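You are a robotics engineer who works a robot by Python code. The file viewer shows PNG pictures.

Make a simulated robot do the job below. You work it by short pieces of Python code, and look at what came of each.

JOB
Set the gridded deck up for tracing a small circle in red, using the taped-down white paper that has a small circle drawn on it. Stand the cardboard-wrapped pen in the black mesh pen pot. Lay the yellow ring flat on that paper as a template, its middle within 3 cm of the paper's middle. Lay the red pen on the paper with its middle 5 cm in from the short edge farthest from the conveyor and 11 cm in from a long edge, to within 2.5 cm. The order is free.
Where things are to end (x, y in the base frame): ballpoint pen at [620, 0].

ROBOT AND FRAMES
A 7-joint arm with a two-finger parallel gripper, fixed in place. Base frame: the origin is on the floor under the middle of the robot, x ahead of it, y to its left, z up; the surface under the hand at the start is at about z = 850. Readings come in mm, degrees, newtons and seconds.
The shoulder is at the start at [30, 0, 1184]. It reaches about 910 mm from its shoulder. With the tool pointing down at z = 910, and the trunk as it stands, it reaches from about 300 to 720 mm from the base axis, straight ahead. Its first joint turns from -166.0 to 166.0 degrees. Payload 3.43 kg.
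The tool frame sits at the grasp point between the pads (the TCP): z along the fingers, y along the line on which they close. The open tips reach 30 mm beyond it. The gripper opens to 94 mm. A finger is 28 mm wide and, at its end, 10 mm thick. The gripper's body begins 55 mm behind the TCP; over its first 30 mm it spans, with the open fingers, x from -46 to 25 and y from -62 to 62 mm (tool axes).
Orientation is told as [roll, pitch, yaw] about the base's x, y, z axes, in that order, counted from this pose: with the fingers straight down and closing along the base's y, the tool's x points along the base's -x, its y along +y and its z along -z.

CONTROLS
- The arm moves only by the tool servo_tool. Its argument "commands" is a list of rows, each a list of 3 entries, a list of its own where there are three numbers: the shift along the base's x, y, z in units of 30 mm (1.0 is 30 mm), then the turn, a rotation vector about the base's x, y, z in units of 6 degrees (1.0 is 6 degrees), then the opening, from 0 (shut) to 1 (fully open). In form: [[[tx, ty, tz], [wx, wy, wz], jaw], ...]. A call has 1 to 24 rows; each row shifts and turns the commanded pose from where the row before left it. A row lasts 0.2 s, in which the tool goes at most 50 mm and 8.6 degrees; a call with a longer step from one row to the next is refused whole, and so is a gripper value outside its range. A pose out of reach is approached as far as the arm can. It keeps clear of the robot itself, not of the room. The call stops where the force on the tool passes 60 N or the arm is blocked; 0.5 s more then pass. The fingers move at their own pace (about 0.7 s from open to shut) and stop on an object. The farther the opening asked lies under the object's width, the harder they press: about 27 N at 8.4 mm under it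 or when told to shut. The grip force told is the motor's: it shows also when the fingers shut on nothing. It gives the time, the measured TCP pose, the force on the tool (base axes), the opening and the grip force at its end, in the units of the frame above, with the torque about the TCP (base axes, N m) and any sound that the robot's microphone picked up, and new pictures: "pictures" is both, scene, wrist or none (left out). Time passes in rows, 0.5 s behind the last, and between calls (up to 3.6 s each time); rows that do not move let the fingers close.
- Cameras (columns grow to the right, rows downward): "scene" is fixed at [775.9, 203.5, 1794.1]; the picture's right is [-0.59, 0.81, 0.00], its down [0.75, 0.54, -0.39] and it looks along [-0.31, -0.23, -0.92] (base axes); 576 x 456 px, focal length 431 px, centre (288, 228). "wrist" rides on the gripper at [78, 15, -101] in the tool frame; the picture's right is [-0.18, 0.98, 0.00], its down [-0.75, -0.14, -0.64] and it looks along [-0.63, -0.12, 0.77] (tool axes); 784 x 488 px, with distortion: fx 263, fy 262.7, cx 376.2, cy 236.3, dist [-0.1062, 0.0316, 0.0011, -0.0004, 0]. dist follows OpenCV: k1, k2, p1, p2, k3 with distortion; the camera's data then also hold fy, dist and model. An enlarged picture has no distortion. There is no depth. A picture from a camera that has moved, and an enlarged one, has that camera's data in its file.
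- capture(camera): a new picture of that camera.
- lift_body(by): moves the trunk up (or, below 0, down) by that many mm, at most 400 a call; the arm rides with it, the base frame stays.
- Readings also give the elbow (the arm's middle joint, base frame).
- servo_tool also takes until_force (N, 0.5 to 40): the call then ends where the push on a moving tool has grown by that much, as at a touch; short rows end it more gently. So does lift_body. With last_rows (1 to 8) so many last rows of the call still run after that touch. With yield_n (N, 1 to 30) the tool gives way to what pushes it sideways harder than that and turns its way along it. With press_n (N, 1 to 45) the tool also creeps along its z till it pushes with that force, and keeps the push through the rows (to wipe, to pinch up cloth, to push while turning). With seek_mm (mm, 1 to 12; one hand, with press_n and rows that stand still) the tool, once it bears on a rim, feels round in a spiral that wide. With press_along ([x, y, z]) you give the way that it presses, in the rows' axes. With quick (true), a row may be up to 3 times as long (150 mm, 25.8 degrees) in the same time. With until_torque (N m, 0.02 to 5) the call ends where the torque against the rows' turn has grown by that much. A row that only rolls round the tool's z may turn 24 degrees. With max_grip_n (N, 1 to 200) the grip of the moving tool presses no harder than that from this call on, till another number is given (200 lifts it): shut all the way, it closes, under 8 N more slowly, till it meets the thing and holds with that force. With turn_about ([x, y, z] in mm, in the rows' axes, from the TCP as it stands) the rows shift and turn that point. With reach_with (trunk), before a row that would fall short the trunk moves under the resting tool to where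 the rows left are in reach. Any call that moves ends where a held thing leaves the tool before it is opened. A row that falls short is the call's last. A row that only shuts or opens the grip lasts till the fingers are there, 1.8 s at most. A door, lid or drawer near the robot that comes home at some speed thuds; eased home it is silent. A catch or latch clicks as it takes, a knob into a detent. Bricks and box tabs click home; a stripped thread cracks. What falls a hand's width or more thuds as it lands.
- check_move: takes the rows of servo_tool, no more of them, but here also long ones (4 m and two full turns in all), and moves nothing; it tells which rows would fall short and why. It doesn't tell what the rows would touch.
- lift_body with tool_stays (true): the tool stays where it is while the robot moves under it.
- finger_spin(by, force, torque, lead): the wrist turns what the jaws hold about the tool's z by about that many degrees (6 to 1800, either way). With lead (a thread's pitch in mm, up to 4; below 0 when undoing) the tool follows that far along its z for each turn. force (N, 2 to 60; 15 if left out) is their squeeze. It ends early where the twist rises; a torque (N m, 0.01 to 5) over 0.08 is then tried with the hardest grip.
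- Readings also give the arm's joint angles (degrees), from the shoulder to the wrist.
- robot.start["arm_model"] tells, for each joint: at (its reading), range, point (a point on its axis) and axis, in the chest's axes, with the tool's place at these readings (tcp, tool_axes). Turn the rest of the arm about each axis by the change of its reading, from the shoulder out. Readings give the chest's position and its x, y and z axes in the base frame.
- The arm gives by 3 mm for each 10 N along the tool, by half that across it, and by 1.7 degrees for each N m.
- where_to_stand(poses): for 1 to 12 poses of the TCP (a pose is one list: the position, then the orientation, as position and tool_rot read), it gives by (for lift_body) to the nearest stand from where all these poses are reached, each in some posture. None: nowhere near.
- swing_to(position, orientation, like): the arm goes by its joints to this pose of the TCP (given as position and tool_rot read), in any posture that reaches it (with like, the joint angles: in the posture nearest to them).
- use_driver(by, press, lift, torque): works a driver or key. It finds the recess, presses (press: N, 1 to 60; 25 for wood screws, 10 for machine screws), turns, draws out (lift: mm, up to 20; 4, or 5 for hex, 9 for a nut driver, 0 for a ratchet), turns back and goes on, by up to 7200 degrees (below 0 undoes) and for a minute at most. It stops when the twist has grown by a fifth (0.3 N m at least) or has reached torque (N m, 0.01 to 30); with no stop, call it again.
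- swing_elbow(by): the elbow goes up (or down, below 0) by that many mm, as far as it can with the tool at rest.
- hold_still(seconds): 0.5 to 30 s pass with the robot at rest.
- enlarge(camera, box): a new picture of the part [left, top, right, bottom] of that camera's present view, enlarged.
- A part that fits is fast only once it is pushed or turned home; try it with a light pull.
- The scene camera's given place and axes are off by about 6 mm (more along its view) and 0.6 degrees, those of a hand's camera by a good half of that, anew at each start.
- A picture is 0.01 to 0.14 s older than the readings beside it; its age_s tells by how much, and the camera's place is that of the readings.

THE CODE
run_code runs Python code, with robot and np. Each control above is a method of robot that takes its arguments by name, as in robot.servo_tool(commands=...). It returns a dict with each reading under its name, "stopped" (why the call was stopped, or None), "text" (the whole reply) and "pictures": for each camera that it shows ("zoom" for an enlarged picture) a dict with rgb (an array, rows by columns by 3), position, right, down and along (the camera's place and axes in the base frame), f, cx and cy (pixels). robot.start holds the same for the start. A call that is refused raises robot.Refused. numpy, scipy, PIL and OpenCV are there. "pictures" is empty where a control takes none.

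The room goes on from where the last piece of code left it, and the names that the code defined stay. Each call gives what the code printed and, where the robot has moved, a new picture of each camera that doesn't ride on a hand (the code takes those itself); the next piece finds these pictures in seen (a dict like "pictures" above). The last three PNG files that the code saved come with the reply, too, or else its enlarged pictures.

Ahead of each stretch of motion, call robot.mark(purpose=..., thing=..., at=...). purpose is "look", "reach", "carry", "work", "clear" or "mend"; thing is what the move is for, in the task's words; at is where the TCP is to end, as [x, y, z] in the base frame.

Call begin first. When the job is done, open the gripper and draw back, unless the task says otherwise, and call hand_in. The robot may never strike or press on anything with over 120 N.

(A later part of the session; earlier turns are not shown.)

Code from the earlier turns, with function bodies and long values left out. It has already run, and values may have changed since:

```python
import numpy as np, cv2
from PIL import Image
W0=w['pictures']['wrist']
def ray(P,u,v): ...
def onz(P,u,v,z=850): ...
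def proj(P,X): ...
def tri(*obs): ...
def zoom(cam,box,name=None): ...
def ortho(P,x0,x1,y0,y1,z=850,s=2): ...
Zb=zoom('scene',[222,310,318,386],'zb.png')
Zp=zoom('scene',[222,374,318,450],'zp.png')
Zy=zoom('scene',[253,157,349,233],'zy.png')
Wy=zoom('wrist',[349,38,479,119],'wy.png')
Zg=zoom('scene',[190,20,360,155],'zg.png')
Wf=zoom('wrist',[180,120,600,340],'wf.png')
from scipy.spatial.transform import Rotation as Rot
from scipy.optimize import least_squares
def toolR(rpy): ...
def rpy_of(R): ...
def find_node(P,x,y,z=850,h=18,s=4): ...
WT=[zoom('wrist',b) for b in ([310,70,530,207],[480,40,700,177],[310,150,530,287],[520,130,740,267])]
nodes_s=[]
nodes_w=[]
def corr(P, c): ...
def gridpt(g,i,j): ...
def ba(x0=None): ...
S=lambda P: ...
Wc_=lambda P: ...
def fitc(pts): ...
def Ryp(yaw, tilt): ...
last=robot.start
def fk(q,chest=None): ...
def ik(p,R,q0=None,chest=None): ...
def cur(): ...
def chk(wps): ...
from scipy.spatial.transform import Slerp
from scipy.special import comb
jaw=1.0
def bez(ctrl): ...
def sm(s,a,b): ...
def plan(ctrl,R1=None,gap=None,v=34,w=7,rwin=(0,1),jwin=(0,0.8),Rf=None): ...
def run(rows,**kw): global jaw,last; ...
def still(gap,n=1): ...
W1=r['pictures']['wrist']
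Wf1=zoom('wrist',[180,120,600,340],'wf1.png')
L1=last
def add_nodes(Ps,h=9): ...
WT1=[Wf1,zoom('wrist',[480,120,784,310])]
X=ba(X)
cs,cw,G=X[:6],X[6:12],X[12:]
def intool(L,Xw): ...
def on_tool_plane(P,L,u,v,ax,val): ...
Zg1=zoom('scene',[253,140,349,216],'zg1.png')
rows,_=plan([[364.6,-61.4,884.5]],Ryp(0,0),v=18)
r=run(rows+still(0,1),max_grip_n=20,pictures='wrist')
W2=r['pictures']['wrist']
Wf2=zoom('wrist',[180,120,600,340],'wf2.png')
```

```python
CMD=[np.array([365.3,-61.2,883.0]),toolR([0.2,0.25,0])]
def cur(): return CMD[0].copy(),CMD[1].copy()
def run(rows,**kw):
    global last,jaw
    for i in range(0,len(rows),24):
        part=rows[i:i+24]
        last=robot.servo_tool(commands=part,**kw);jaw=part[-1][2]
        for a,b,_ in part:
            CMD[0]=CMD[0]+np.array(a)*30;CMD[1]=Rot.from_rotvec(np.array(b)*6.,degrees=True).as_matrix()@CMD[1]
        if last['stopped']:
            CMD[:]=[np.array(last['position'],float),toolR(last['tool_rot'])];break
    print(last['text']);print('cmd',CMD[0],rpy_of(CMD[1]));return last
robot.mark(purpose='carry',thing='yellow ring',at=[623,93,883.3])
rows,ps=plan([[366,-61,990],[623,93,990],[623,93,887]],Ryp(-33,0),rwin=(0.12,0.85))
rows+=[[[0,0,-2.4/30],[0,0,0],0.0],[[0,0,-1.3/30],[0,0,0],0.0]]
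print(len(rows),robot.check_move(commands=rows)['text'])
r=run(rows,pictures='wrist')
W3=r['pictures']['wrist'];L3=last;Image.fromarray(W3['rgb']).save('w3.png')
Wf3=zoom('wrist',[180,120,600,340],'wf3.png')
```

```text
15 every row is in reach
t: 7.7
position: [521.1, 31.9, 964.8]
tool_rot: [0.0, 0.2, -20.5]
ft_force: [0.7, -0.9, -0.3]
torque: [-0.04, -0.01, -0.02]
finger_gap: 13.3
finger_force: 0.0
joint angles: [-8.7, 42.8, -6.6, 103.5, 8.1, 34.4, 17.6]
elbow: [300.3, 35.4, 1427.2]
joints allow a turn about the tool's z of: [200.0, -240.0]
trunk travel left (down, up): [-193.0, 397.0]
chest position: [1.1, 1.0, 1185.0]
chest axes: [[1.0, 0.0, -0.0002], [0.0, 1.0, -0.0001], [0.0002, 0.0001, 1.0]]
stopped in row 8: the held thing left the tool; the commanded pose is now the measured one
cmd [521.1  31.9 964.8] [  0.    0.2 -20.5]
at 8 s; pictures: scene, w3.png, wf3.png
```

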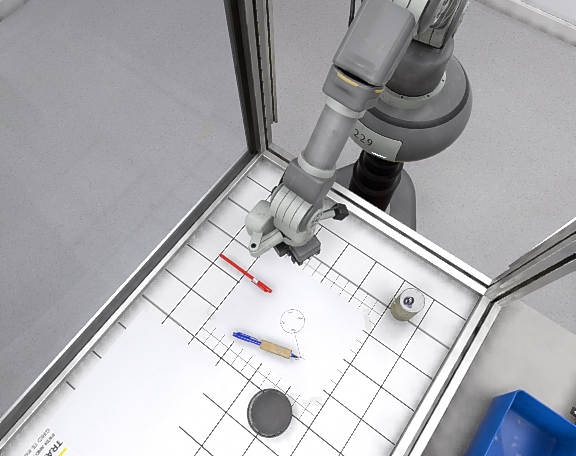

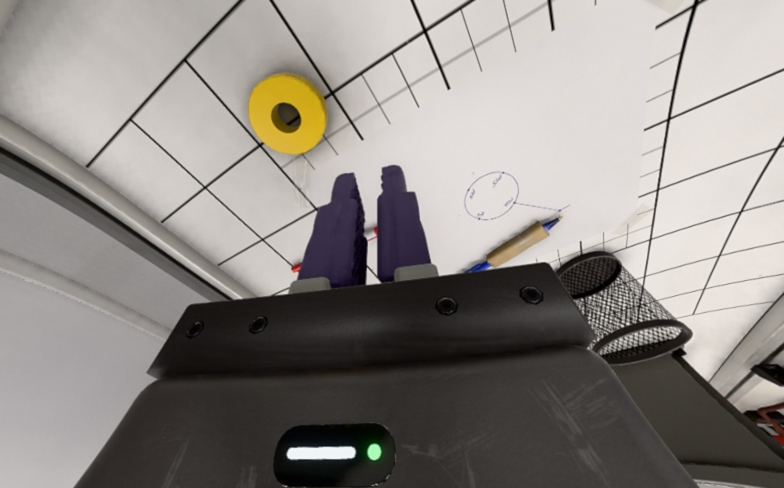

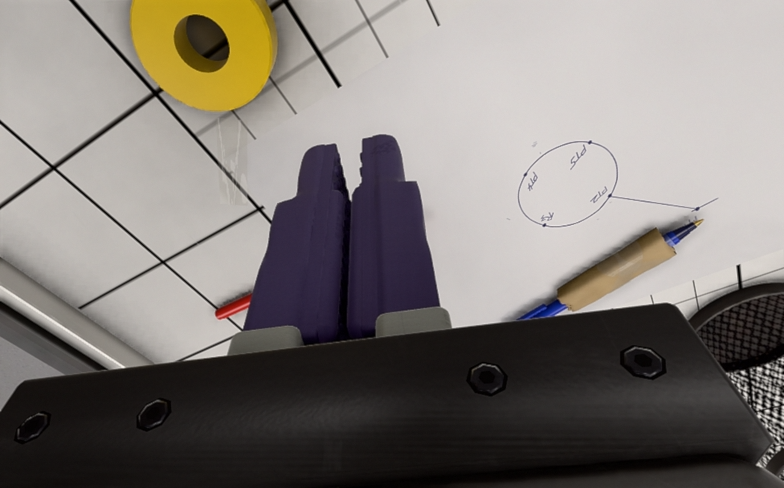

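```python
print([np.round(r[2],3) for r in rows])
Wt3=zoom('wrist',[270,155,470,280],'wt3.png')
Wy3=zoom('wrist',[200,58,376,168],'wy3.png')
Wp3=zoom('wrist',[520,240,730,372],'wp3.png')
print(Wt3['position'],W3['position'],Wf3['position'])
```

```text
[np.float64(0.0), np.float64(0.0), np.float64(0.0), np.float64(0.0), np.float64(0.0), np.float64(0.0), np.float64(0.0), np.float64(0.0), np.float64(0.0), np.float64(0.0), np.float64(0.0), np.float64(0.0), np.float64(0.0), np.float64(0.0), np.float64(0.0)]
[ 454.3   72.2 1065.1] [ 454.    72.2 1065.3] [ 454.3   72.2 1065.1]
at 8 s; pictures: wt3.png, wy3.png, wp3.png
```

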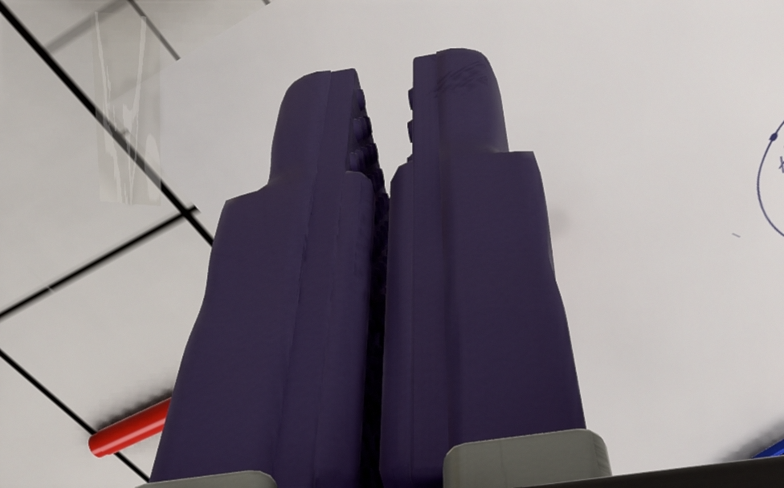

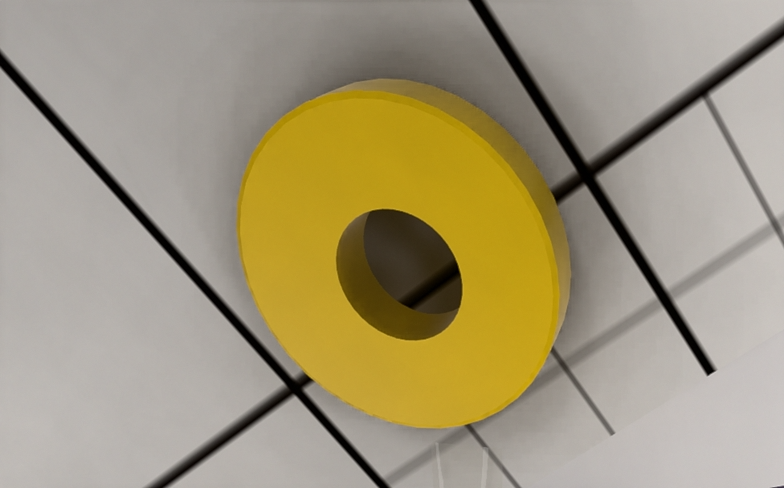

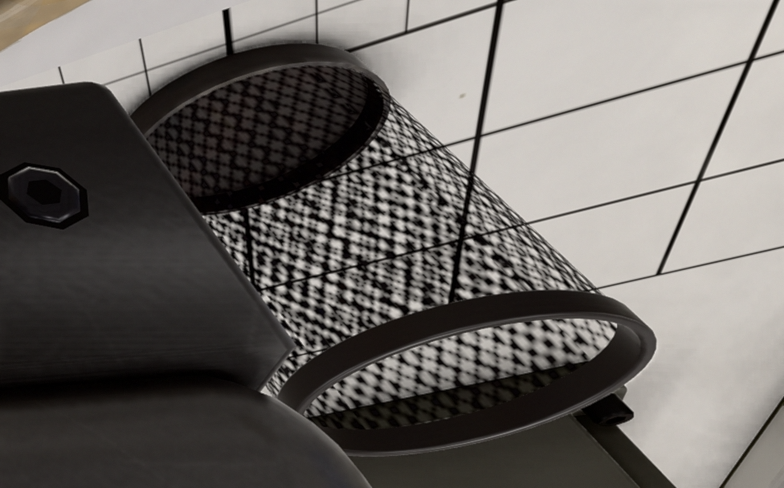

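```python
r=robot.hold_still(seconds=0.5);print(r['text']);last=r;L3=r
print('ages',W2['age_s'],Wf2['age_s'],W1['age_s'],Wf1['age_s'],W3['age_s'],Wf3['age_s'])
add_nodes([Wf3,Wy3,zoom('wrist',[60,0,460,250]),zoom('wrist',[440,0,784,215]),zoom('wrist',[540,150,784,310])])
def ringfit(P,name):
    im=P['rgb'].astype(int);m=((im[...,0]-im[...,2])>45)&(im[...,1]>0.6*im[...,0])
    cs_,_=cv2.findContours(m.astype(np.uint8),cv2.RETR_EXTERNAL,cv2.CHAIN_APPROX_NONE);c=max(cs_,key=cv2.contourArea)[:,0]
    return c
for h in (13,15,17):
    print(h,fitc([onz(Wc_(Wy3),u,v,G[2]+h) for u,v in[(238,228),(365,91),(559,290),(435,429),(290,378),(290,112),(505,168)]]),fitc([onz(Wc_(Wy),u,v,G[2]+h) for u,v in[(260,270),(393,108),(510,240),(378,400)]]))
for h in (90,95,100,105,110):
    print(h,fitc([onz(Wc_(Wp3),u,v,G[2]+h) for u,v in[(655,346),(600,314),(500,313),(400,344),(320,390),(400,453),(500,438),(600,401)]]))
def undist_crop(P,like):
    H,Wd=like['rgb'].shape[:2];u,v=np.meshgrid(np.arange(Wd),np.arange(H))
    D=P['along']+((u.ravel()-like['cx'])/like['f'])[:,None]*P['right']+((v.ravel()-like['cy'])/like['f'])[:,None]*P['down']
    uv=proj(P,P['position']+100*D).astype(np.float32)
    return cv2.remap(P['rgb'],uv[:,0].reshape(H,Wd),uv[:,1].reshape(H,Wd),cv2.INTER_CUBIC)
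gam=lambda a:(255*(a/255.)**0.5).astype(np.uint8)
a=np.vstack([undist_crop(W2,Wf2)[80:330,150:570],Wf2['rgb'][80:330,150:570]])
Image.fromarray(gam(cv2.resize(a,None,fx=2,fy=2,interpolation=cv2.INTER_CUBIC))).save('cmp.png')
Image.fromarray(gam(zoom('wrist',[305,155,435,236])['rgb'])).save('tips.png')
```

```text
t: 8.5
position: [521.5, 31.8, 962.3]
tool_rot: [0.0, 0.3, -20.5]
ft_force: [0.0, 0.0, 0.1]
mean force: [0.23, 0.21, 0.08]
torque: [0.0, 0.0, -0.01]
finger_gap: 0.0
finger_force: 3.2
joint angles: [-8.7, 42.9, -6.6, 103.3, 8.2, 34.5, 17.6]
elbow: [304.6, 38.6, 1424.0]
trunk travel left (down, up): [-193.0, 397.0]
chest position: [1.1, 0.9, 1185.0]
chest axes: [[1.0, 0.0, -0.0003], [0.0, 1.0, 0.0], [0.0003, 0.0, 1.0]]
ages 0.032 0.032 0.039 0.039 0.028 0.041
(1, -1) [-2.66 -3.14]; (1, 0) [-2.41 -2.11]; (2, -1) [-1.89 -3.35]; (1, 0) [-2.28 -2.1 ]; (0, -1) [-2.04 -0.41]; (0, 0) [-1.86  0.34]; (1, -1) [-1.63 -0.52]; (1, 0) [-1.52  0.28]; (1, 2) [-1.29  1.3 ]; (2, -1) [-0.98 -0.62]; (2, 0) [-0.94  0.16]; (3, 4) [-0.6  1.8]; (4, 4) [-0.28  1.8 ]; (4, 4) [-0.06  1.85]; (5, 4) [0.3  1.85]; (5, 5) [0.07 1.88]; (6, 4) [0.78 1.86]; (6, 5) [0.47 1.91]; added 18
13 (array([466.44, -14.93]), np.float64(29.1), array([-1.23,  0.37,  0.34, -1.16,  1.63, -0.07,  0.01])) (array([365.27, -63.05]), np.float64(28.2), array([-0.09,  0.1 , -0.09,  0.09]))
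15 (array([466.33, -14.06]), np.float64(28.8), array([-1.21,  0.37,  0.34, -1.15,  1.62, -0.07,  0.01])) (array([364.93, -63.25]), np.float64(28.1), array([-0.09,  0.1 , -0.09,  0.09]))
17 (array([466.22, -13.2 ]), np.float64(28.5), array([-1.2 ,  0.36,  0.33, -1.13,  1.6 , -0.07,  0.01])) (array([364.6 , -63.44]), np.float64(27.9), array([-0.09,  0.1 , -0.09,  0.09]))
90 (array([820.07, 181.66]), np.float64(44.8), array([-1.86, -1.71,  3.07,  0.61, -2.05, -0.43,  1.5 ,  0.61]))
95 (array([805.29, 177.19]), np.float64(43.0), array([-1.78, -1.64,  2.94,  0.59, -1.97, -0.41,  1.44,  0.58]))
100 (array([790.51, 172.72]), np.float64(41.1), array([-1.71, -1.57,  2.82,  0.56, -1.89, -0.39,  1.38,  0.56]))
105 (array([775.73, 168.25]), np.float64(39.3), array([-1.63, -1.5 ,  2.69,  0.54, -1.8 , -0.38,  1.32,  0.53]))
110 (array([760.95, 163.77]), np.float64(37.5), array([-1.56, -1.43,  2.57,  0.51, -1.72, -0.36,  1.26,  0.51]))
at 9 s; pictures: scene, cmp.png, tips.png
```

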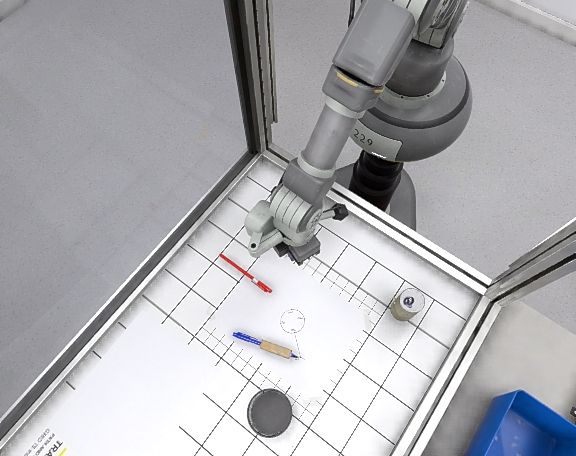

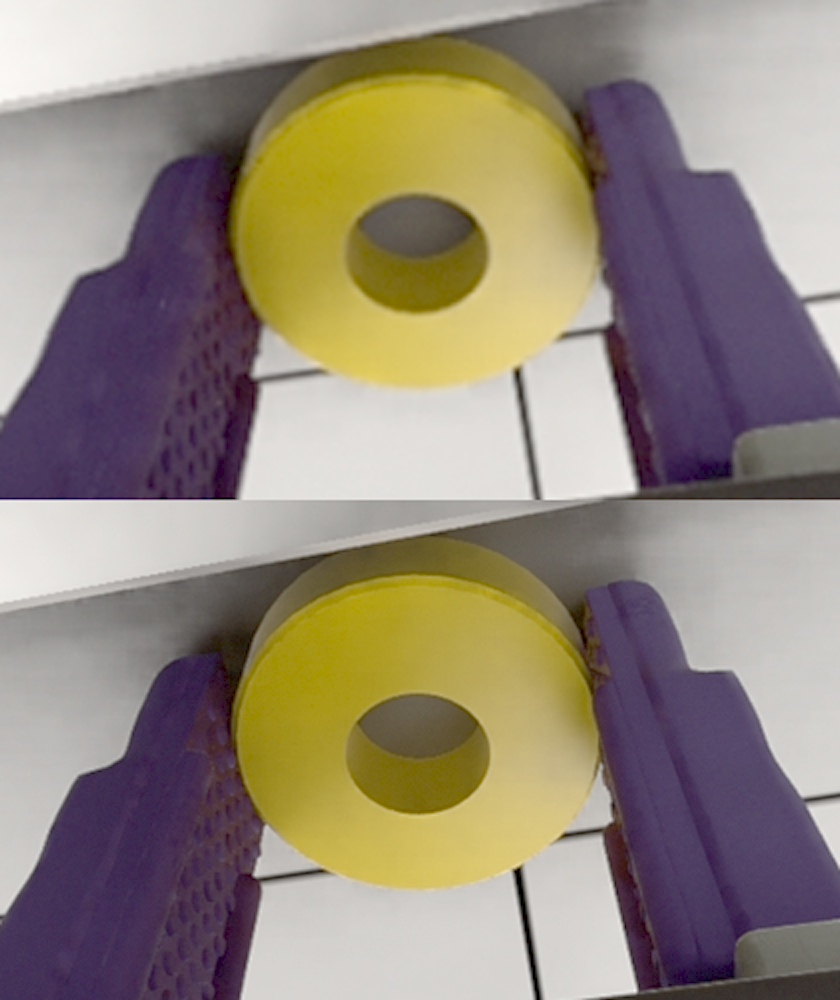

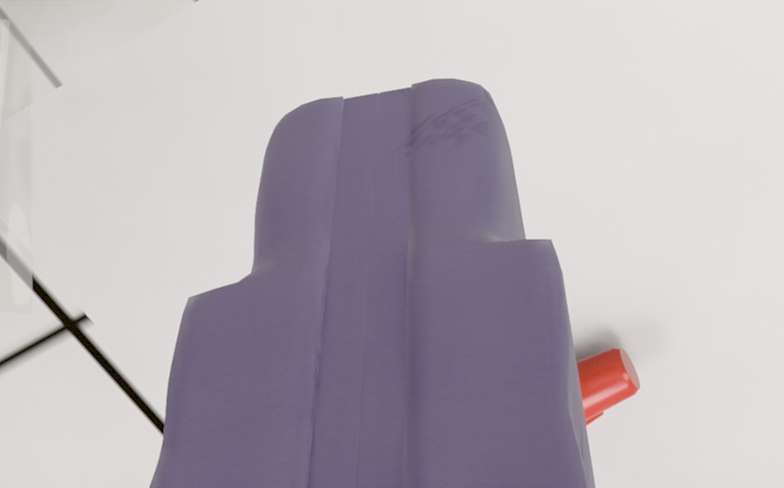

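```python
print(Wf['f'],Wf['cx'],Wf['cy'])
def toolcam(P):
    Q=dict(P);Q['position']=np.array([78.,15,-101]);R=toolR(robot.start['tool_rot'])
    for k in('right','down','along'):Q[k]=R.T@W0[k]
    return Q
print(intool(robot.start,W0['position']))
T=toolcam(Wf)
def tri_shift(obs):
    ob=[]
    for u,v,dy in obs:
        Q=dict(T);Q['position']=T['position']-np.array([0,dy,0]);ob.append((Q,u,v))
    return tri(*ob)
print('near corner',tri_shift([(198,168,-47),(513,114,47),(228,163,-37.55),(479,119,37.55),(259,157,-27.1),(442,125,27.1)]))
print('far corner',tri_shift([(230,236,-47),(511,192,47),(256,232,-37.55),(480,197,37.55)]))
for z in (8,11,14,17,20):
    print(z,fitc([onz(T,u,v,z) for u,v in[(268,195),(359,117),(449,192),(360,274),(290,142)]]),fitc([onz(T,u,v,z) for u,v in[(323,208),(359,176),(395,207),(359,237)]]))
print('hole',fitc([onz(Wc_(Wy),u,v,G[2]+15) for u,v in[(335,268),(390,205),(434,255),(380,319)]]))
# fresh pictures now that the arm is at rest
nodes_w=nodes_w[:-18]
WT3=[zoom('wrist',b) for b in([200,58,376,168],[60,0,460,250],[440,0,784,215],[540,150,784,310],[520,240,730,372],[440,180,600,280])]
add_nodes(WT3)
Image.fromarray(WT3[0]['rgb']).save('a.png');Image.fromarray(WT3[4]['rgb']).save('b.png');Image.fromarray(WT3[5]['rgb']).save('c.png')
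```

```text
454.2 363.6 257.0
[  77.78   14.3  -102.46]
near corner (array([20.17, -0.1 , 22.42]), [0.1, 0.3, 0.2, 0.0, 0.4, 0.1])
far corner (array([-6.28, -0.19, 22.55]), [0.1, 0.2, 0.1, 0.1])
8 (array([7.15, 0.33]), np.float64(26.1), array([-0.45,  0.23, -0.3 ,  0.29,  0.22])) (array([6.3 , 0.33]), np.float64(10.4), array([-0.06,  0.07, -0.07,  0.06]))
11 (array([ 5.2 , -0.08]), np.float64(26.8), array([-0.47,  0.24, -0.31,  0.3 ,  0.23])) (array([ 4.33, -0.07]), np.float64(10.7), array([-0.07,  0.07, -0.07,  0.07]))
14 (array([ 3.25, -0.48]), np.float64(27.5), array([-0.48,  0.25, -0.32,  0.3 ,  0.24])) (array([ 2.36, -0.47]), np.float64(11.0), array([-0.07,  0.07, -0.07,  0.07]))
17 (array([ 1.3 , -0.88]), np.float64(28.2), array([-0.49,  0.25, -0.33,  0.31,  0.24])) (array([ 0.38, -0.88]), np.float64(11.3), array([-0.07,  0.07, -0.07,  0.07]))
20 (array([-0.65, -1.29]), np.float64(29.0), array([-0.5 ,  0.26, -0.34,  0.32,  0.25])) (array([-1.59, -1.28]), np.float64(11.5), array([-0.07,  0.07, -0.07,  0.07]))
hole (array([365.08, -63.23]), np.float64(11.1), array([ 0.04, -0.04,  0.04, -0.04]))
(1, 0) [-1.35  0.25]; (0, -1) [-2.05 -0.41]; (0, 0) [-1.86  0.34]; (1, -1) [-1.63 -0.52]; (1, 0) [-1.52  0.28]; (1, 2) [-1.29  1.3 ]; (2, -1) [-0.98 -0.62]; (2, 0) [-0.94  0.16]; (3, 4) [-0.61  1.8 ]; (4, 4) [-0.28  1.8 ]; (4, 4) [-0.06  1.85]; (5, 4) [0.3  1.85]; (5, 5) [0.07 1.88]; (6, 4) [0.78 1.86]; (6, 5) [0.47 1.91]; (6, 4) [1.   1.87]; added 16
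at 9 s; pictures: a.png, b.png, c.png
```

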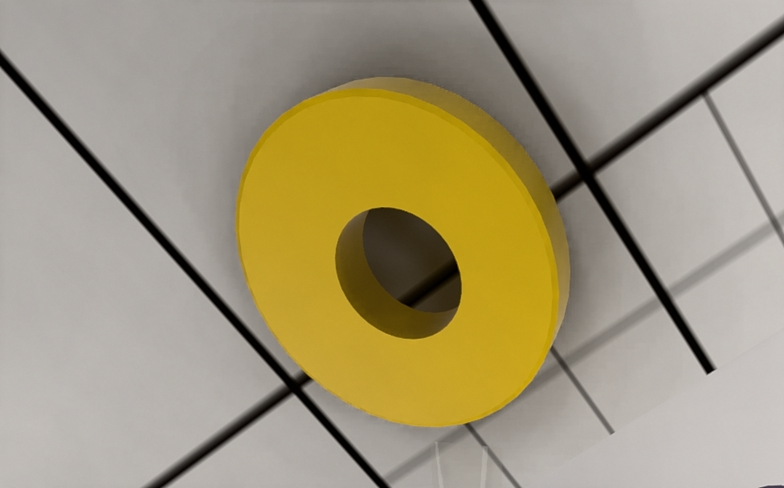

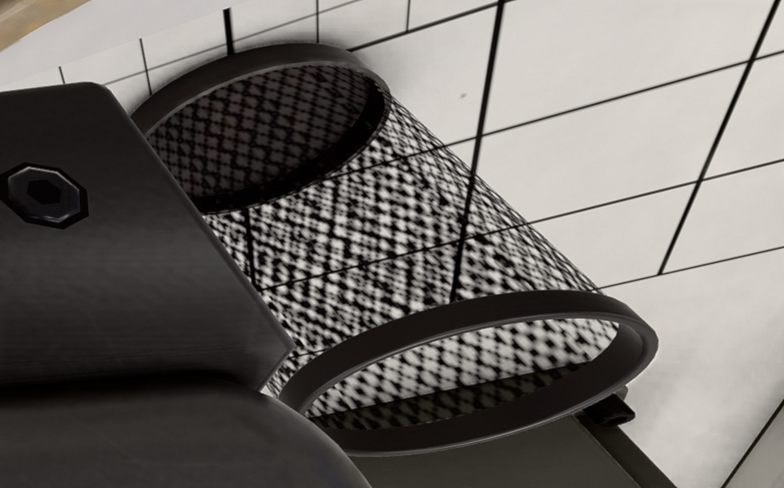

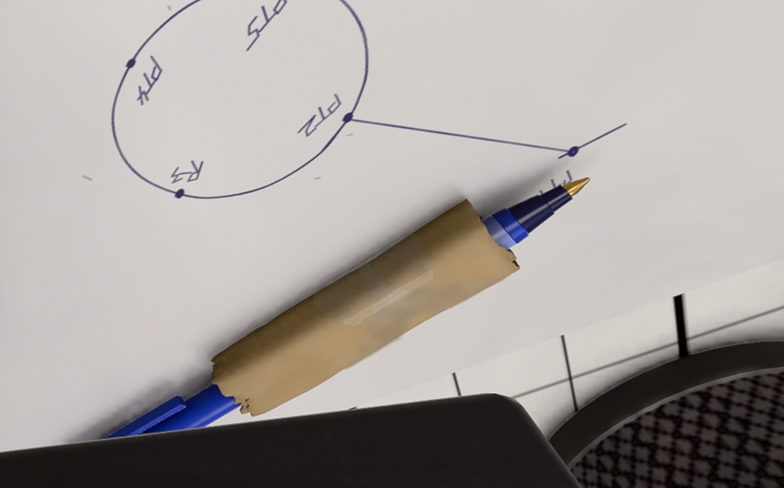

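```python
stops={}
def key(P):
    for k in stops:
        if np.linalg.norm(np.array(k)-P['position'])<3:return k
    k=tuple(P['position']);stops[k]=len(stops);return k
fobs=[(198,168,-47,1),(513,114,47,1),(228,163,-37.55,1),(479,119,37.55,1),(259,157,-27.1,1),(442,125,27.1,1),(230,236,-47,-1),(511,192,47,-1),(256,232,-37.55,-1),(480,197,37.55,-1)]
sobs=[(Zg,robot.start,219,344,-47,-1),(Zg,robot.start,352,426,47,-1),(Zg1,L1,353,358,37.55,-1)]
def ba2(extra=None):
    for n in nodes_w:key(n[2])
    ns=len(stops)
    def res(x):
        cs,cw,g,f=x[:6],x[6:12],x[12:17],x[17:21];e=x[21:].reshape(-1,6);r=[]
        for nodes,c,sg,w in((nodes_s,cs,0.15,0),(nodes_w,cw,0.2,1)):
            cache={}
            for i,j,P,uv,_ in nodes:
                if id(P) not in cache: cache[id(P)]=corr(P,c+(e[stops[key(P)]] if w else 0))
                r+=list((onz(cache[id(P)],*uv,g[2])-gridpt(g,i,j))[:2]/sg)
        Q=corr(T,cw)
        for u,v,y,s in fobs:r+=list((proj(Q,[f[0]+s*f[1],y*f[3],f[2]])[0]-[u,v])/1.5)
        for P,L,u,v,y,s in sobs:r+=list((proj(corr(P,cs),np.array(L['position'])+toolR(L['tool_rot'])@[f[0]+s*f[1],y*f[3],f[2]])[0]-[u,v])/2.5)
        r+=list(cs/[4,4,8,.45,.45,.45])+list(cw/[2.2,2.2,4.5,.25,.25,.25])+[(g[2]-850)/3,(g[4]-75)/0.1,f[0]/1.5,(f[1]-13.7)/.5,(f[2]-29.5)/2,(f[3]-1)/0.02]+list((e/[.6,.6,.6,.15,.15,.15]).ravel())
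        if extra:r+=extra(x)
        return np.array(r)
    s=least_squares(res,np.r_[cs,cw,G,0,14,30,1,np.zeros(6*ns)]);x=s.x
    print('cs',x[:6],'\ncw',x[6:12],'\ng',x[12:17],'\nfinger',x[17:21],'\ne',x[21:].reshape(-1,6),'cost',s.cost,'\nsd',np.sqrt(np.diag(np.linalg.inv(s.jac.T@s.jac)))[:21])
    return x
X=ba2();cs,cw,G=X[:6],X[6:12],X[12:17]
Wc_=lambda P:corr(P,cw+(X[21:].reshape(-1,6)[stops[key(P)]] if stops[key(P)]<(len(X)-21)//6 else 0))
print('old ring',tri((S(Zy),288,220),(Wc_(Wy),384.5,262),(Wc_(Wf1),361,144)))
print('ring',fitc([onz(Wc_(WT3[0]),u,v,G[2]+15.5) for u,v in[(237,226),(365,89),(558,290),(435,427)]]),fitc([onz(Wc_(WT3[0]),u,v,G[2]+15.5) for u,v in[(335,260),(385,207),(462,287),(413,339)]]))
```

```text
cs [ 1.3  -0.3   4.64  0.45 -0.4  -0.31] 
cw [ 1.49  1.2   5.94 -0.1  -0.01 -0.08] 
g [400.   -50.2  850.37   0.04  75.02] 
finger [ 0.06 13.56 29.15  1.02] 
e [[-0.45 -0.36  0.17 -0.    0.    0.  ]
 [ 0.9   0.18 -0.3  -0.04  0.07 -0.05]
 [-0.3   0.11  0.08  0.04 -0.07 -0.01]] cost 17.09496140144942 
sd [1.48 1.17 1.74 0.03 0.06 0.12 0.38 1.18 1.47 0.08 0.11 0.11 1.13 0.42 1.5  0.13 0.09 1.11 0.16 1.46 0.01]
old ring (array([367.03, -61.95, 866.01]), [0.1, 0.0, 0.1])
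ring (array([469.87,  -9.49]), np.float64(27.8), array([-0.06,  0.06, -0.06,  0.05])) (array([469.83,  -9.9 ]), np.float64(11.0), array([ 0.02, -0.02,  0.02, -0.02]))
at 9 s; pictures: none, as the robot has not moved
```

```python
CMD[:]=[np.array([521.4,31.8,963.0]),toolR([0,0.25,-20.5])]
robot.mark(purpose='mend',thing='yellow ring',at=[469.9,-9.6,881])
rows,ps=plan([[478,-3,958],[469.9,-9.6,945],[469.9,-9.6,905]],Ryp(-20.5,0),gap=76,v=22,jwin=(0,0.05))
print(len(rows));r=run(rows,max_grip_n=200)
if not r['stopped'] and r['finger_gap']>68:
    rows=[[[0,0,-d/30],[0,0,0],76/94] for d in (5,5,5,3.5,2,1.2,1.2,1.2,1.2,1.2,1.2,1.2,1.2,1.2)]
    r=run(rows,until_force=2.5)
Wf4=zoom('wrist',[180,120,600,340],'wf4.png');L4=last
```

```text
7
t: 10.4
position: [470.1, -9.0, 904.9]
tool_rot: [0.2, 0.1, -20.5]
ft_force: [0.3, -0.9, 0.3]
torque: [-0.04, 0.02, 0.02]
finger_gap: 76.1
finger_force: 0.0
joint angles: [-2.2, 45.7, -4.2, 113.7, 9.0, 21.0, 11.4]
elbow: [315.4, 8.8, 1411.0]
joints allow a turn about the tool's z of: [210.0, -250.0]
trunk travel left (down, up): [-193.0, 397.0]
chest position: [1.1, 0.9, 1185.0]
chest axes: [[1.0, 0.0, -0.0002], [0.0, 1.0, 0.0], [0.0002, 0.0, 1.0]]
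cmd [469.9  -9.6 905. ] [  0.    0.  -20.5]
t: 13.4
position: [469.7, -9.2, 880.1]
tool_rot: [0.0, 0.1, -20.5]
ft_force: [0.5, 0.9, 1.5]
torque: [-0.05, 0.01, 0.01]
finger_gap: 76.0
finger_force: 0.1
joint angles: [-1.8, 49.3, -3.7, 112.7, 9.2, 18.4, 11.1]
elbow: [330.9, 9.1, 1391.6]
joints allow a turn about the tool's z of: [210.0, -250.0]
trunk travel left (down, up): [-193.0, 397.0]
chest position: [1.0, 1.0, 1184.9]
chest axes: [[1.0, 0.0001, -0.0002], [-0.0001, 1.0, 0.0], [0.0002, 0.0, 1.0]]
stopped in row 12: the force on the tool changed by as much as was asked; the commanded pose now lies on the row's line, as far along as the tool got
cmd [469.7  -9.2 880.1] [ -0.    0.1 -20.5]
at 13 s; pictures: scene, wf4.png
```

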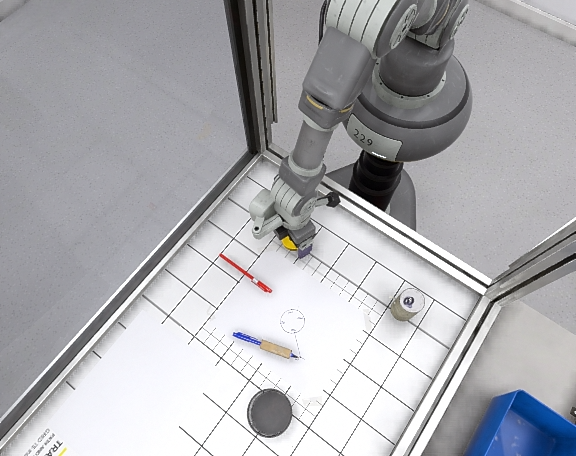

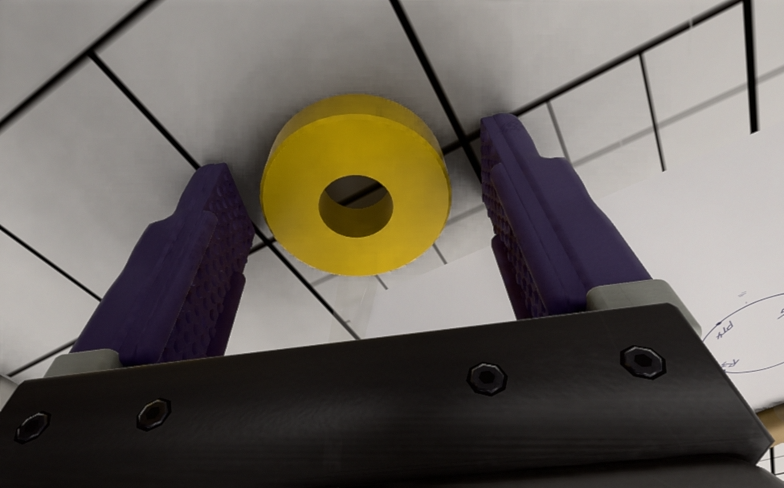

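```python
robot.mark(purpose='mend',thing='yellow ring',at=[469.8,-9.3,881])
r=run([[[0,0,0.8/30],[0,0,0],0.0]]+still(0,2))
Wf5=zoom('wrist',[180,120,600,340],'wf5.png')
if 50<r['finger_gap']<58 and r['finger_force']>20:
    robot.mark(purpose='carry',thing='yellow ring',at=[625,94,881.3])
    rows,ps=plan([[470,-9,895],[484,0,900]],Ryp(-21,0),v=12)
    r=run(rows)
    Wf6=zoom('wrist',[180,120,600,340],'wf6.png')
```

```text
t: 14.9
position: [468.4, -8.4, 880.2]
tool_rot: [0.0, 0.2, -20.5]
ft_force: [-0.8, 0.0, 0.6]
mean force: [0.01, 0.12, 0.35]
torque: [0.0, 0.02, 0.02]
finger_gap: 54.4
finger_force: 27.4
joint angles: [-1.9, 49.2, -3.7, 112.7, 9.2, 18.6, 11.2]
elbow: [327.6, 8.3, 1393.6]
joints allow a turn about the tool's z of: [210.0, -250.0]
trunk travel left (down, up): [-193.0, 397.0]
chest position: [1.1, 0.9, 1185.0]
chest axes: [[1.0, 0.0, -0.0003], [0.0, 1.0, 0.0], [0.0003, 0.0, 1.0]]
cmd [469.7  -9.2 880.9] [ -0.    0.1 -20.5]
t: 16.3
position: [483.1, -0.5, 900.3]
tool_rot: [-0.3, -0.3, -21.0]
ft_force: [0.1, -0.4, -0.4]
torque: [0.02, -0.01, -0.01]
finger_gap: 54.4
finger_force: 27.5
joint angles: [-4.3, 47.4, -5.1, 110.7, 9.3, 22.2, 13.2]
elbow: [323.0, 19.0, 1402.5]
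joints allow a turn about the tool's z of: [210.0, -250.0]
trunk travel left (down, up): [-193.0, 397.0]
chest position: [1.2, 0.9, 1185.0]
chest axes: [[1.0, 0.0, -0.0003], [0.0, 1.0, 0.0], [0.0003, 0.0, 1.0]]
cmd [484.   0. 900.] [  0.   0. -21.]
at 16 s; pictures: scene, wf5.png, wf6.png
```

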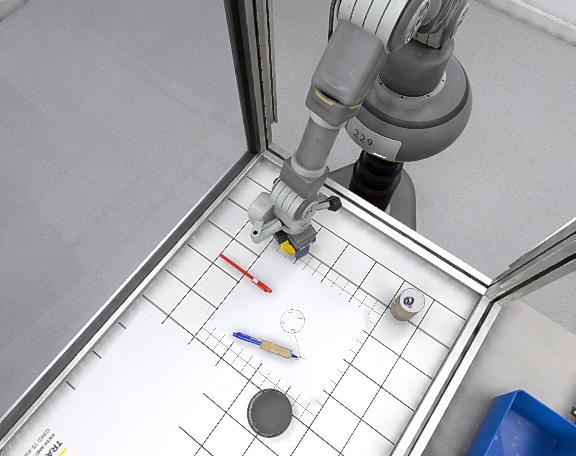

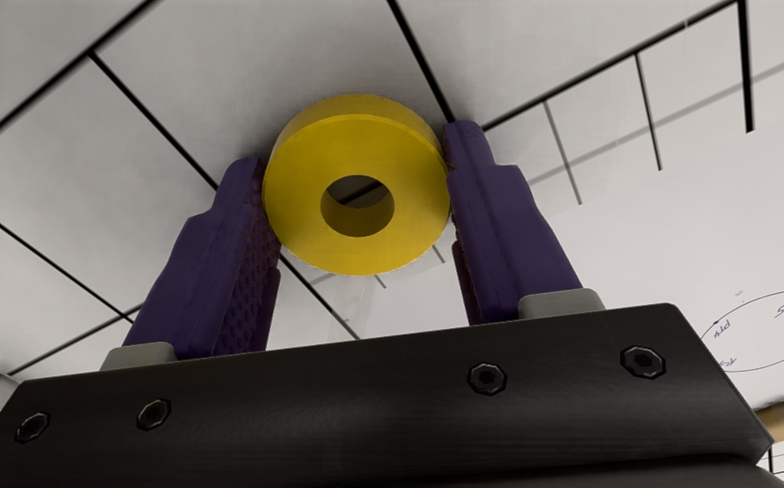

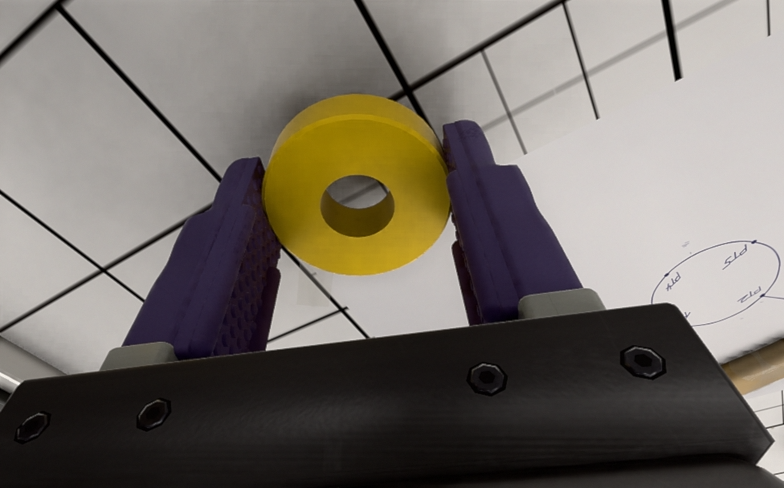

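```python
print('circle',onz(S(Zb),424,68,G[2]))
robot.mark(purpose='carry',thing='yellow ring',at=[624.5,94.5,881.2])
rows,ps=plan([[510,18,910],[624.5,94.5,925],[624.5,94.5,885]],Ryp(-38,0),v=24,rwin=(0,0.85))
rows+=[[[0,0,-2.5/30],[0,0,0],0.0],[[0,0,-1.3/30],[0,0,0],0.0]]
r=run(rows)
Wf7=zoom('wrist',[180,120,600,340],'wf7.png')
```

```text
circle [624.1  100.96 850.37]
t: 18.9
position: [624.2, 94.7, 880.6]
tool_rot: [0.1, 0.0, -38.0]
ft_force: [0.0, -0.1, -0.5]
torque: [0.02, 0.01, -0.02]
finger_gap: 54.4
finger_force: 27.2
joint angles: [-15.6, 65.0, -11.4, 72.7, 15.1, 43.6, 37.7]
elbow: [362.7, 86.6, 1305.5]
joints allow a turn about the tool's z of: [160.0, -250.0]
trunk travel left (down, up): [-193.0, 397.0]
chest position: [1.2, 1.0, 1185.0]
chest axes: [[1.0, 0.0, -0.0004], [0.0, 1.0, -0.0001], [0.0004, 0.0001, 1.0]]
cmd [624.5  94.5 881.2] [  0.   0. -38.]
at 19 s; pictures: scene, wf7.png
```

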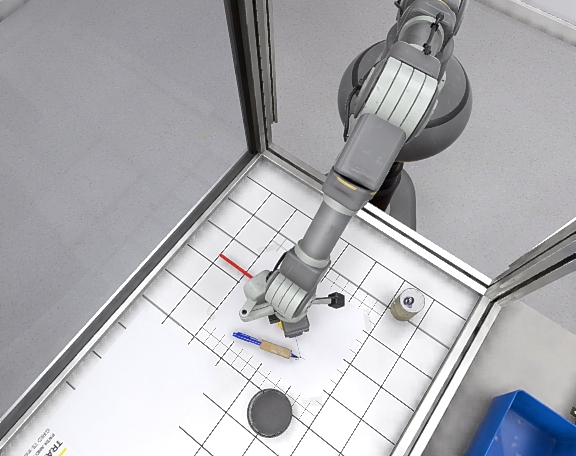

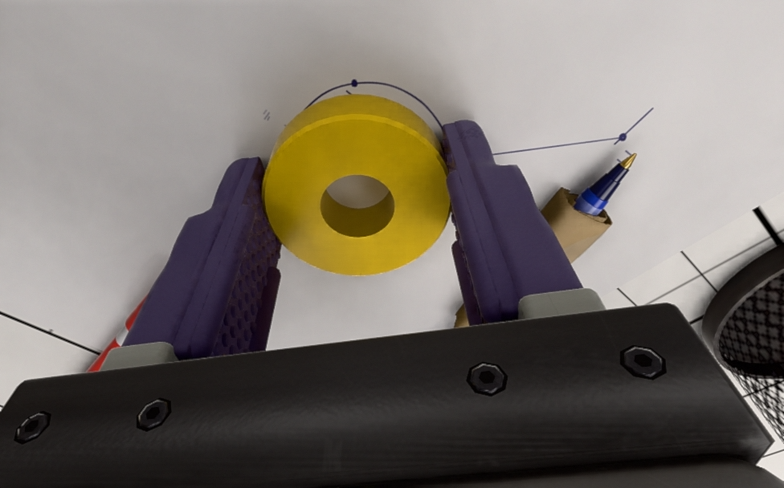

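```python
L7=last
Wb7=zoom('wrist',[470,150,600,260],'wb7.png')
Wp7=zoom('wrist',[540,200,784,440],'wp7.png')
Zb7=zoom('scene',[222,284,350,385],'zb7.png')
```

```text
at 19 s; pictures: wb7.png, wp7.png, zb7.png
```

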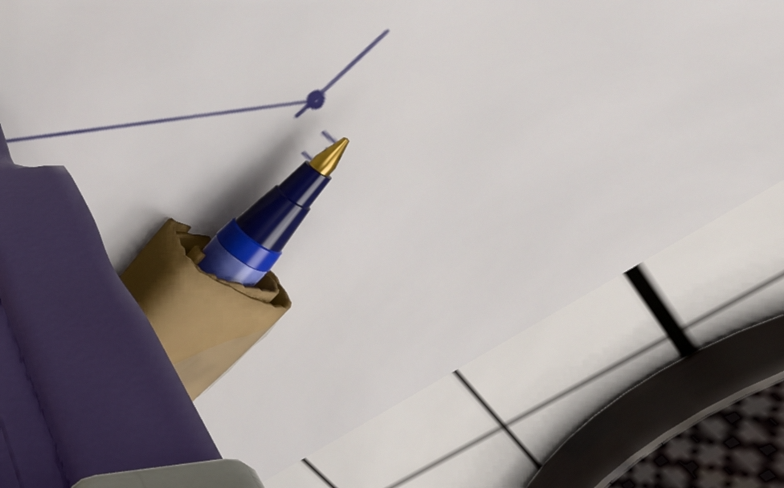

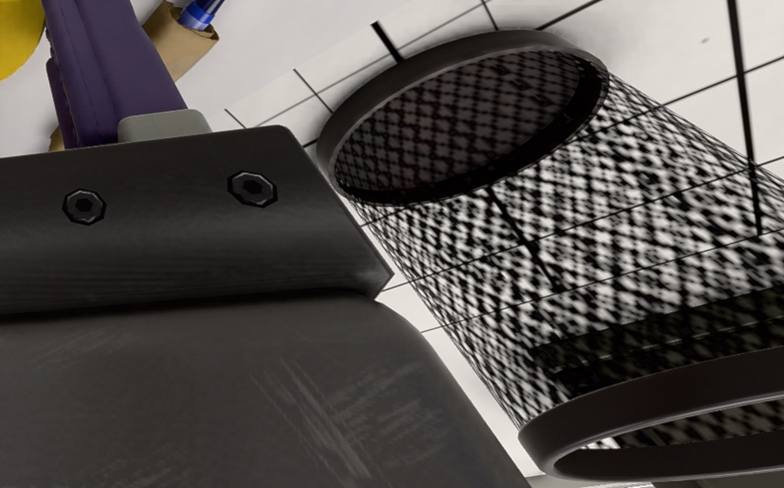

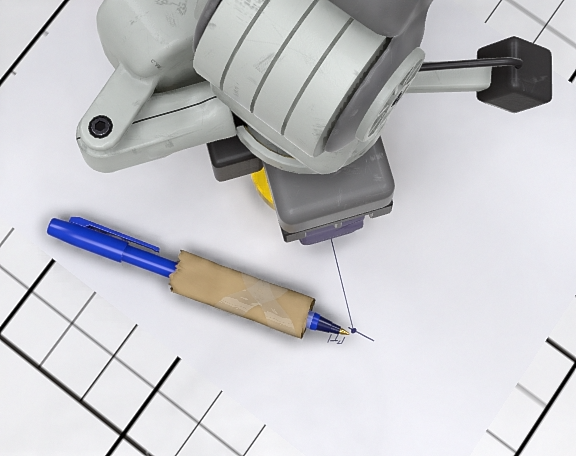

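```python
zt=G[2]
print('PT1',tri((S(Zb),472,284),(Wc_(WT3[5]),573,151),(Wc_(Wb7),315,99)))
tip=tri((S(Zb),466,288),(Wc_(WT3[5]),589,179),(Wc_(Wb7),347,139));print('tip',tip)
cape=tri((S(Zb),65,144),(Wc_(WT[2]),548,409));print('cap end',cape)
for n,u,v,h in[('cap end',65,144,5.5),('cap mouth',164,179,5.5),('card0',234,204,6),('card1',411,267,6),('clip a',97,133,6),('clip b',212,175,6)]: print(n,onz(S(Zb),u,v,zt+h))
print('clip end',tri((S(Zb),212,177),(Wc_(WT3[5]),183,401)))
d=tip[0]-cape[0];print(np.linalg.norm(d),np.degrees(np.arctan2(-d[1],-d[0])))
print('rim',fitc([onz(S(Zp),u,v,zt+99) for u,v in[(149,230),(422,238),(283,86),(290,383),(190,126),(385,337)]]))
print('rim inner',fitc([onz(S(Zp),u,v,zt+99) for u,v in[(158,230),(413,238),(283,95),(290,374)]]))
th=np.linspace(0,2*np.pi,60)
ims=[]
for P in (WT3[4],Wp7):
    im=P['rgb'].copy()
    for h,c in((0,(0,255,0)),(98,(255,0,0))):
        for u,v in proj(Wc_(P),np.c_[796.3+41*np.cos(th),174.5+41*np.sin(th),np.full(60,zt+h)]):cv2.circle(im,(int(u),int(v)),2,c,-1)
    ims.append(im)
Image.fromarray(np.vstack(ims)).save('pot.png')
# wrist parts in the tool frame
print('camera box',tri((S(Zg),427,100),)if False else '')
def tri_tool(obs):
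    ob=[]
    for P,L,u,v in obs:
        Q=dict(P);R=toolR(L['tool_rot']);Q['position']=intool(L,P['position'])
        for k in('right','down','along'):Q[k]=R.T@P[k]
        ob.append((Q,u,v))
    return tri(*ob)
print('camera box',tri_tool([(S(Zg),robot.start,427,100),(S(Zb7),L7,515,74)]))
print('bulge screw',tri_tool([(S(Zg),robot.start,169,258),(S(Zg1),L1,147,202),(S(Zb7),L7,101,127)]))
```

```text
PT1 (array([674.8 , 158.1 , 850.19]), [0.8, 0.6, 1.2])
tip (array([677.8 , 157.61, 856.6 ]), [0.7, 0.6, 1.2])
cap end (array([722.23,  15.01, 856.57]), [0.3, 0.3])
cap end [722.32  14.55 855.87]
cap mouth [711.02  50.5  855.87]
card0 [703.2   75.81 856.37]
card1 [683.55 138.69 856.37]
clip a [712.61  21.4  856.37]
clip b [699.9   63.4  856.37]
clip end (array([700.49,  63.91, 856.93]), [0.0, 0.0])
149.3556031435563 -72.69342925092579
rim (array([795.88, 174.31]), np.float64(41.0), array([-0.27, -0.14, -0.29, -0.15,  0.51,  0.33]))
rim inner (array([795.98, 174.46]), np.float64(38.2), array([-0.1 , -0.1 ,  0.1 ,  0.11]))
camera box 
camera box (array([  85.87,   17.47, -113.83]), [1.7, 1.7])
bulge screw (array([ -85.11,   -2.4 , -145.29]), [1.2, 0.9, 1.0])
at 19 s; pictures: pot.png
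```

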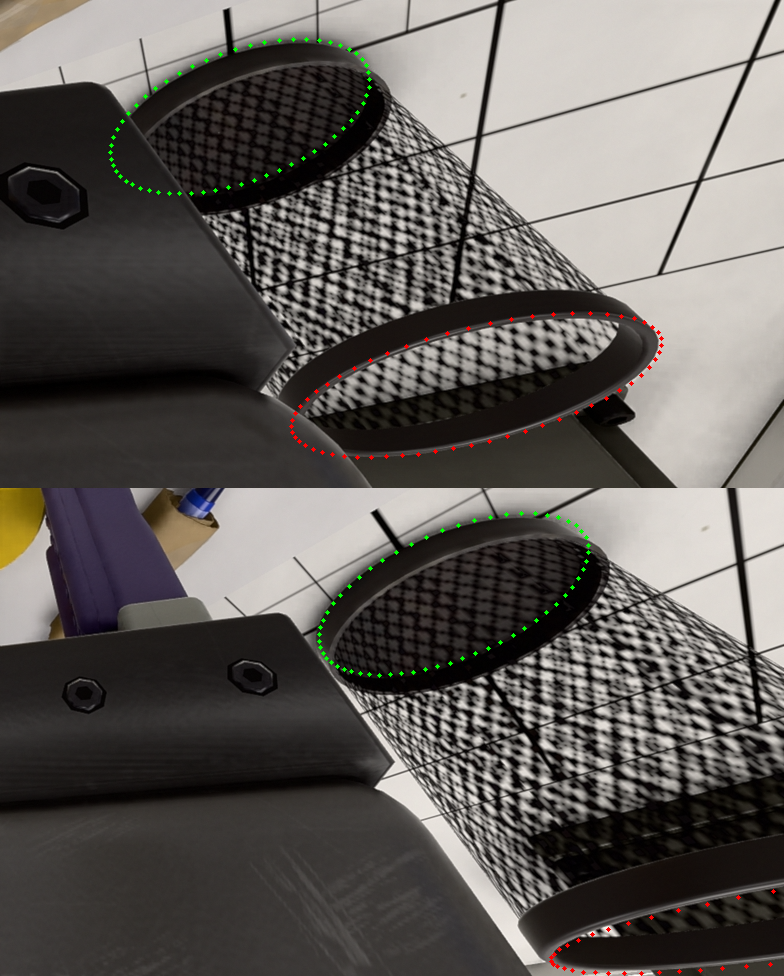

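```python
robot.mark(purpose='clear',thing='yellow ring',at=[624.5,94.5,881.2])
r=run(still(70,1))
if r['finger_gap']>62:
    robot.mark(purpose='reach',thing='cardboard-wrapped pen',at=[714.3,35.3,881])
    rows,ps=plan([[624.5,94.5,925],[624.5,94.5,945],[714.3,35.3,945],[714.3,35.3,899]],Ryp(-72.7,0),gap=38,v=24,rwin=(0.15,0.9),jwin=(0.35,0.6))
    print(len(rows));r=run(rows)
Wf8=zoom('wrist',[180,60,600,320],'wf8.png');L8=last
Wg8=zoom('wrist',[290,150,460,256],'wg8.png')
```

```text
t: 19.4
position: [624.6, 94.9, 880.4]
tool_rot: [0.1, 0.0, -38.0]
ft_force: [0.7, 0.4, 0.5]
mean force: [-0.02, -0.03, 0.15]
torque: [0.01, 0.01, 0.03]
finger_gap: 70.4
finger_force: 0.0
joint angles: [-15.6, 65.1, -11.4, 72.5, 15.0, 43.7, 37.8]
elbow: [362.7, 86.6, 1305.5]
joints allow a turn about the tool's z of: [160.0, -250.0]
trunk travel left (down, up): [-193.0, 397.0]
chest position: [1.1, 1.0, 1185.0]
chest axes: [[1.0, 0.0, -0.0003], [0.0, 1.0, -0.0001], [0.0003, 0.0001, 1.0]]
cmd [624.5  94.5 881.2] [  0.   0. -38.]
9
t: 21.9
position: [715.3, 35.4, 898.4]
tool_rot: [0.1, 0.2, -72.7]
ft_force: [-0.3, 0.3, 1.0]
torque: [0.04, -0.01, -0.02]
finger_gap: 38.6
finger_force: 0.1
joint angles: [-8.5, 80.7, -19.5, 35.1, 21.2, 66.2, 69.0]
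elbow: [391.0, 39.5, 1207.6]
joints allow a turn about the tool's z of: [110.0, -250.0]
trunk travel left (down, up): [-193.0, 397.0]
chest position: [1.2, 0.9, 1185.0]
chest axes: [[1.0, 0.0, -0.0003], [0.0, 1.0, 0.0], [0.0003, 0.0, 1.0]]
cmd [714.3  35.3 899. ] [  0.    0.  -72.7]
at 22 s; pictures: scene, wf8.png, wg8.png
```

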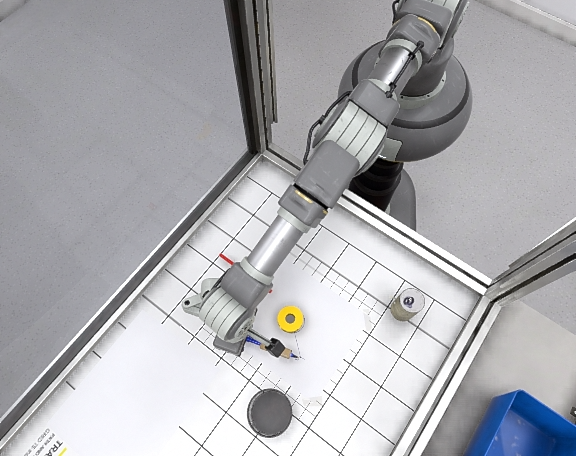

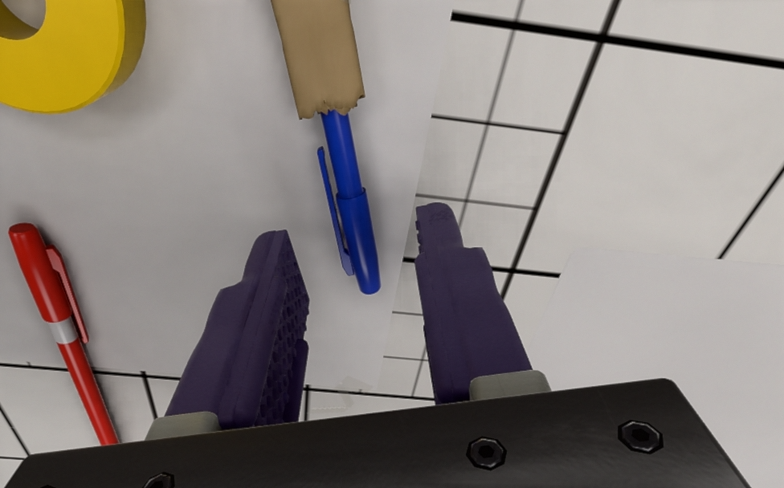

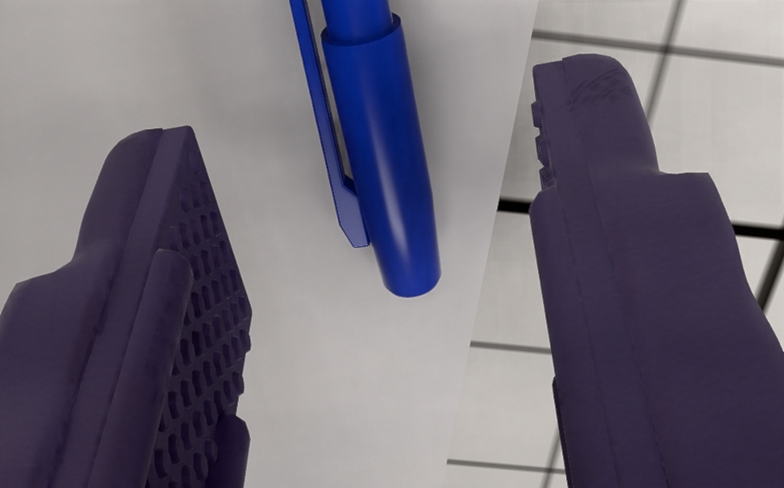

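```python
TC=lambda P:corr(toolcam(P),cw)
zz=L8['position'][2]-856.3
for n,P,u,v in[('cap end',Wg8,412,281),('cap mouth',Wg8,361,27),('cap right',Wg8,422,130),('clip left',Wg8,321,140),('card',Wf8,332,105),('card top',Wf8,310,0)]:
    print(n,onz(TC(P),u,v,zz),onz(corr(P,cw),u,v,856.3))
```

```text
cap end [-21.29   0.15  42.1 ] [721.38  14.28 856.3 ]
cap mouth [16.55  0.57 42.1 ] [710.55  50.52 856.3 ]
cap right [ 1.64  5.53 42.1 ] [719.71  37.76 856.3 ]
clip left [ 2.63 -7.6  42.1 ] [706.88  34.81 856.3 ]
card [42.66  0.52 42.1 ] [702.73  75.44 856.3 ]
card top [67.08  0.61 42.1 ] [695.56  98.78 856.3 ]
at 22 s; pictures: none, as the robot has not moved
```

```python
robot.mark(purpose='reach',thing='cardboard-wrapped pen',at=[713.6,35.1,881])
rows,ps=plan([[713.6,35.1,881.4]],Ryp(-72.7,0),v=8)
r=run(rows+still(0,1))
Wf9=zoom('wrist',[180,0,600,280],'wf9.png');L9=last
Wg9=zoom('wrist',[290,130,460,236],'wg9.png')
```

```text
t: 23.6
position: [714.6, 36.1, 881.6]
tool_rot: [0.1, 0.1, -72.5]
ft_force: [-0.7, -0.3, -0.1]
torque: [0.04, -0.01, 0.02]
finger_gap: 12.0
finger_force: 27.6
joint angles: [-8.3, 82.6, -19.3, 34.2, 21.2, 65.1, 69.1]
elbow: [394.5, 40.7, 1197.7]
joints allow a turn about the tool's z of: [110.0, -250.0]
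trunk travel left (down, up): [-193.0, 397.0]
chest position: [1.2, 0.9, 1185.0]
chest axes: [[1.0, 0.0, -0.0004], [0.0, 1.0, 0.0], [0.0004, 0.0, 1.0]]
cmd [713.6  35.1 881.4] [  0.    0.  -72.7]
at 24 s; pictures: scene, wf9.png, wg9.png
```

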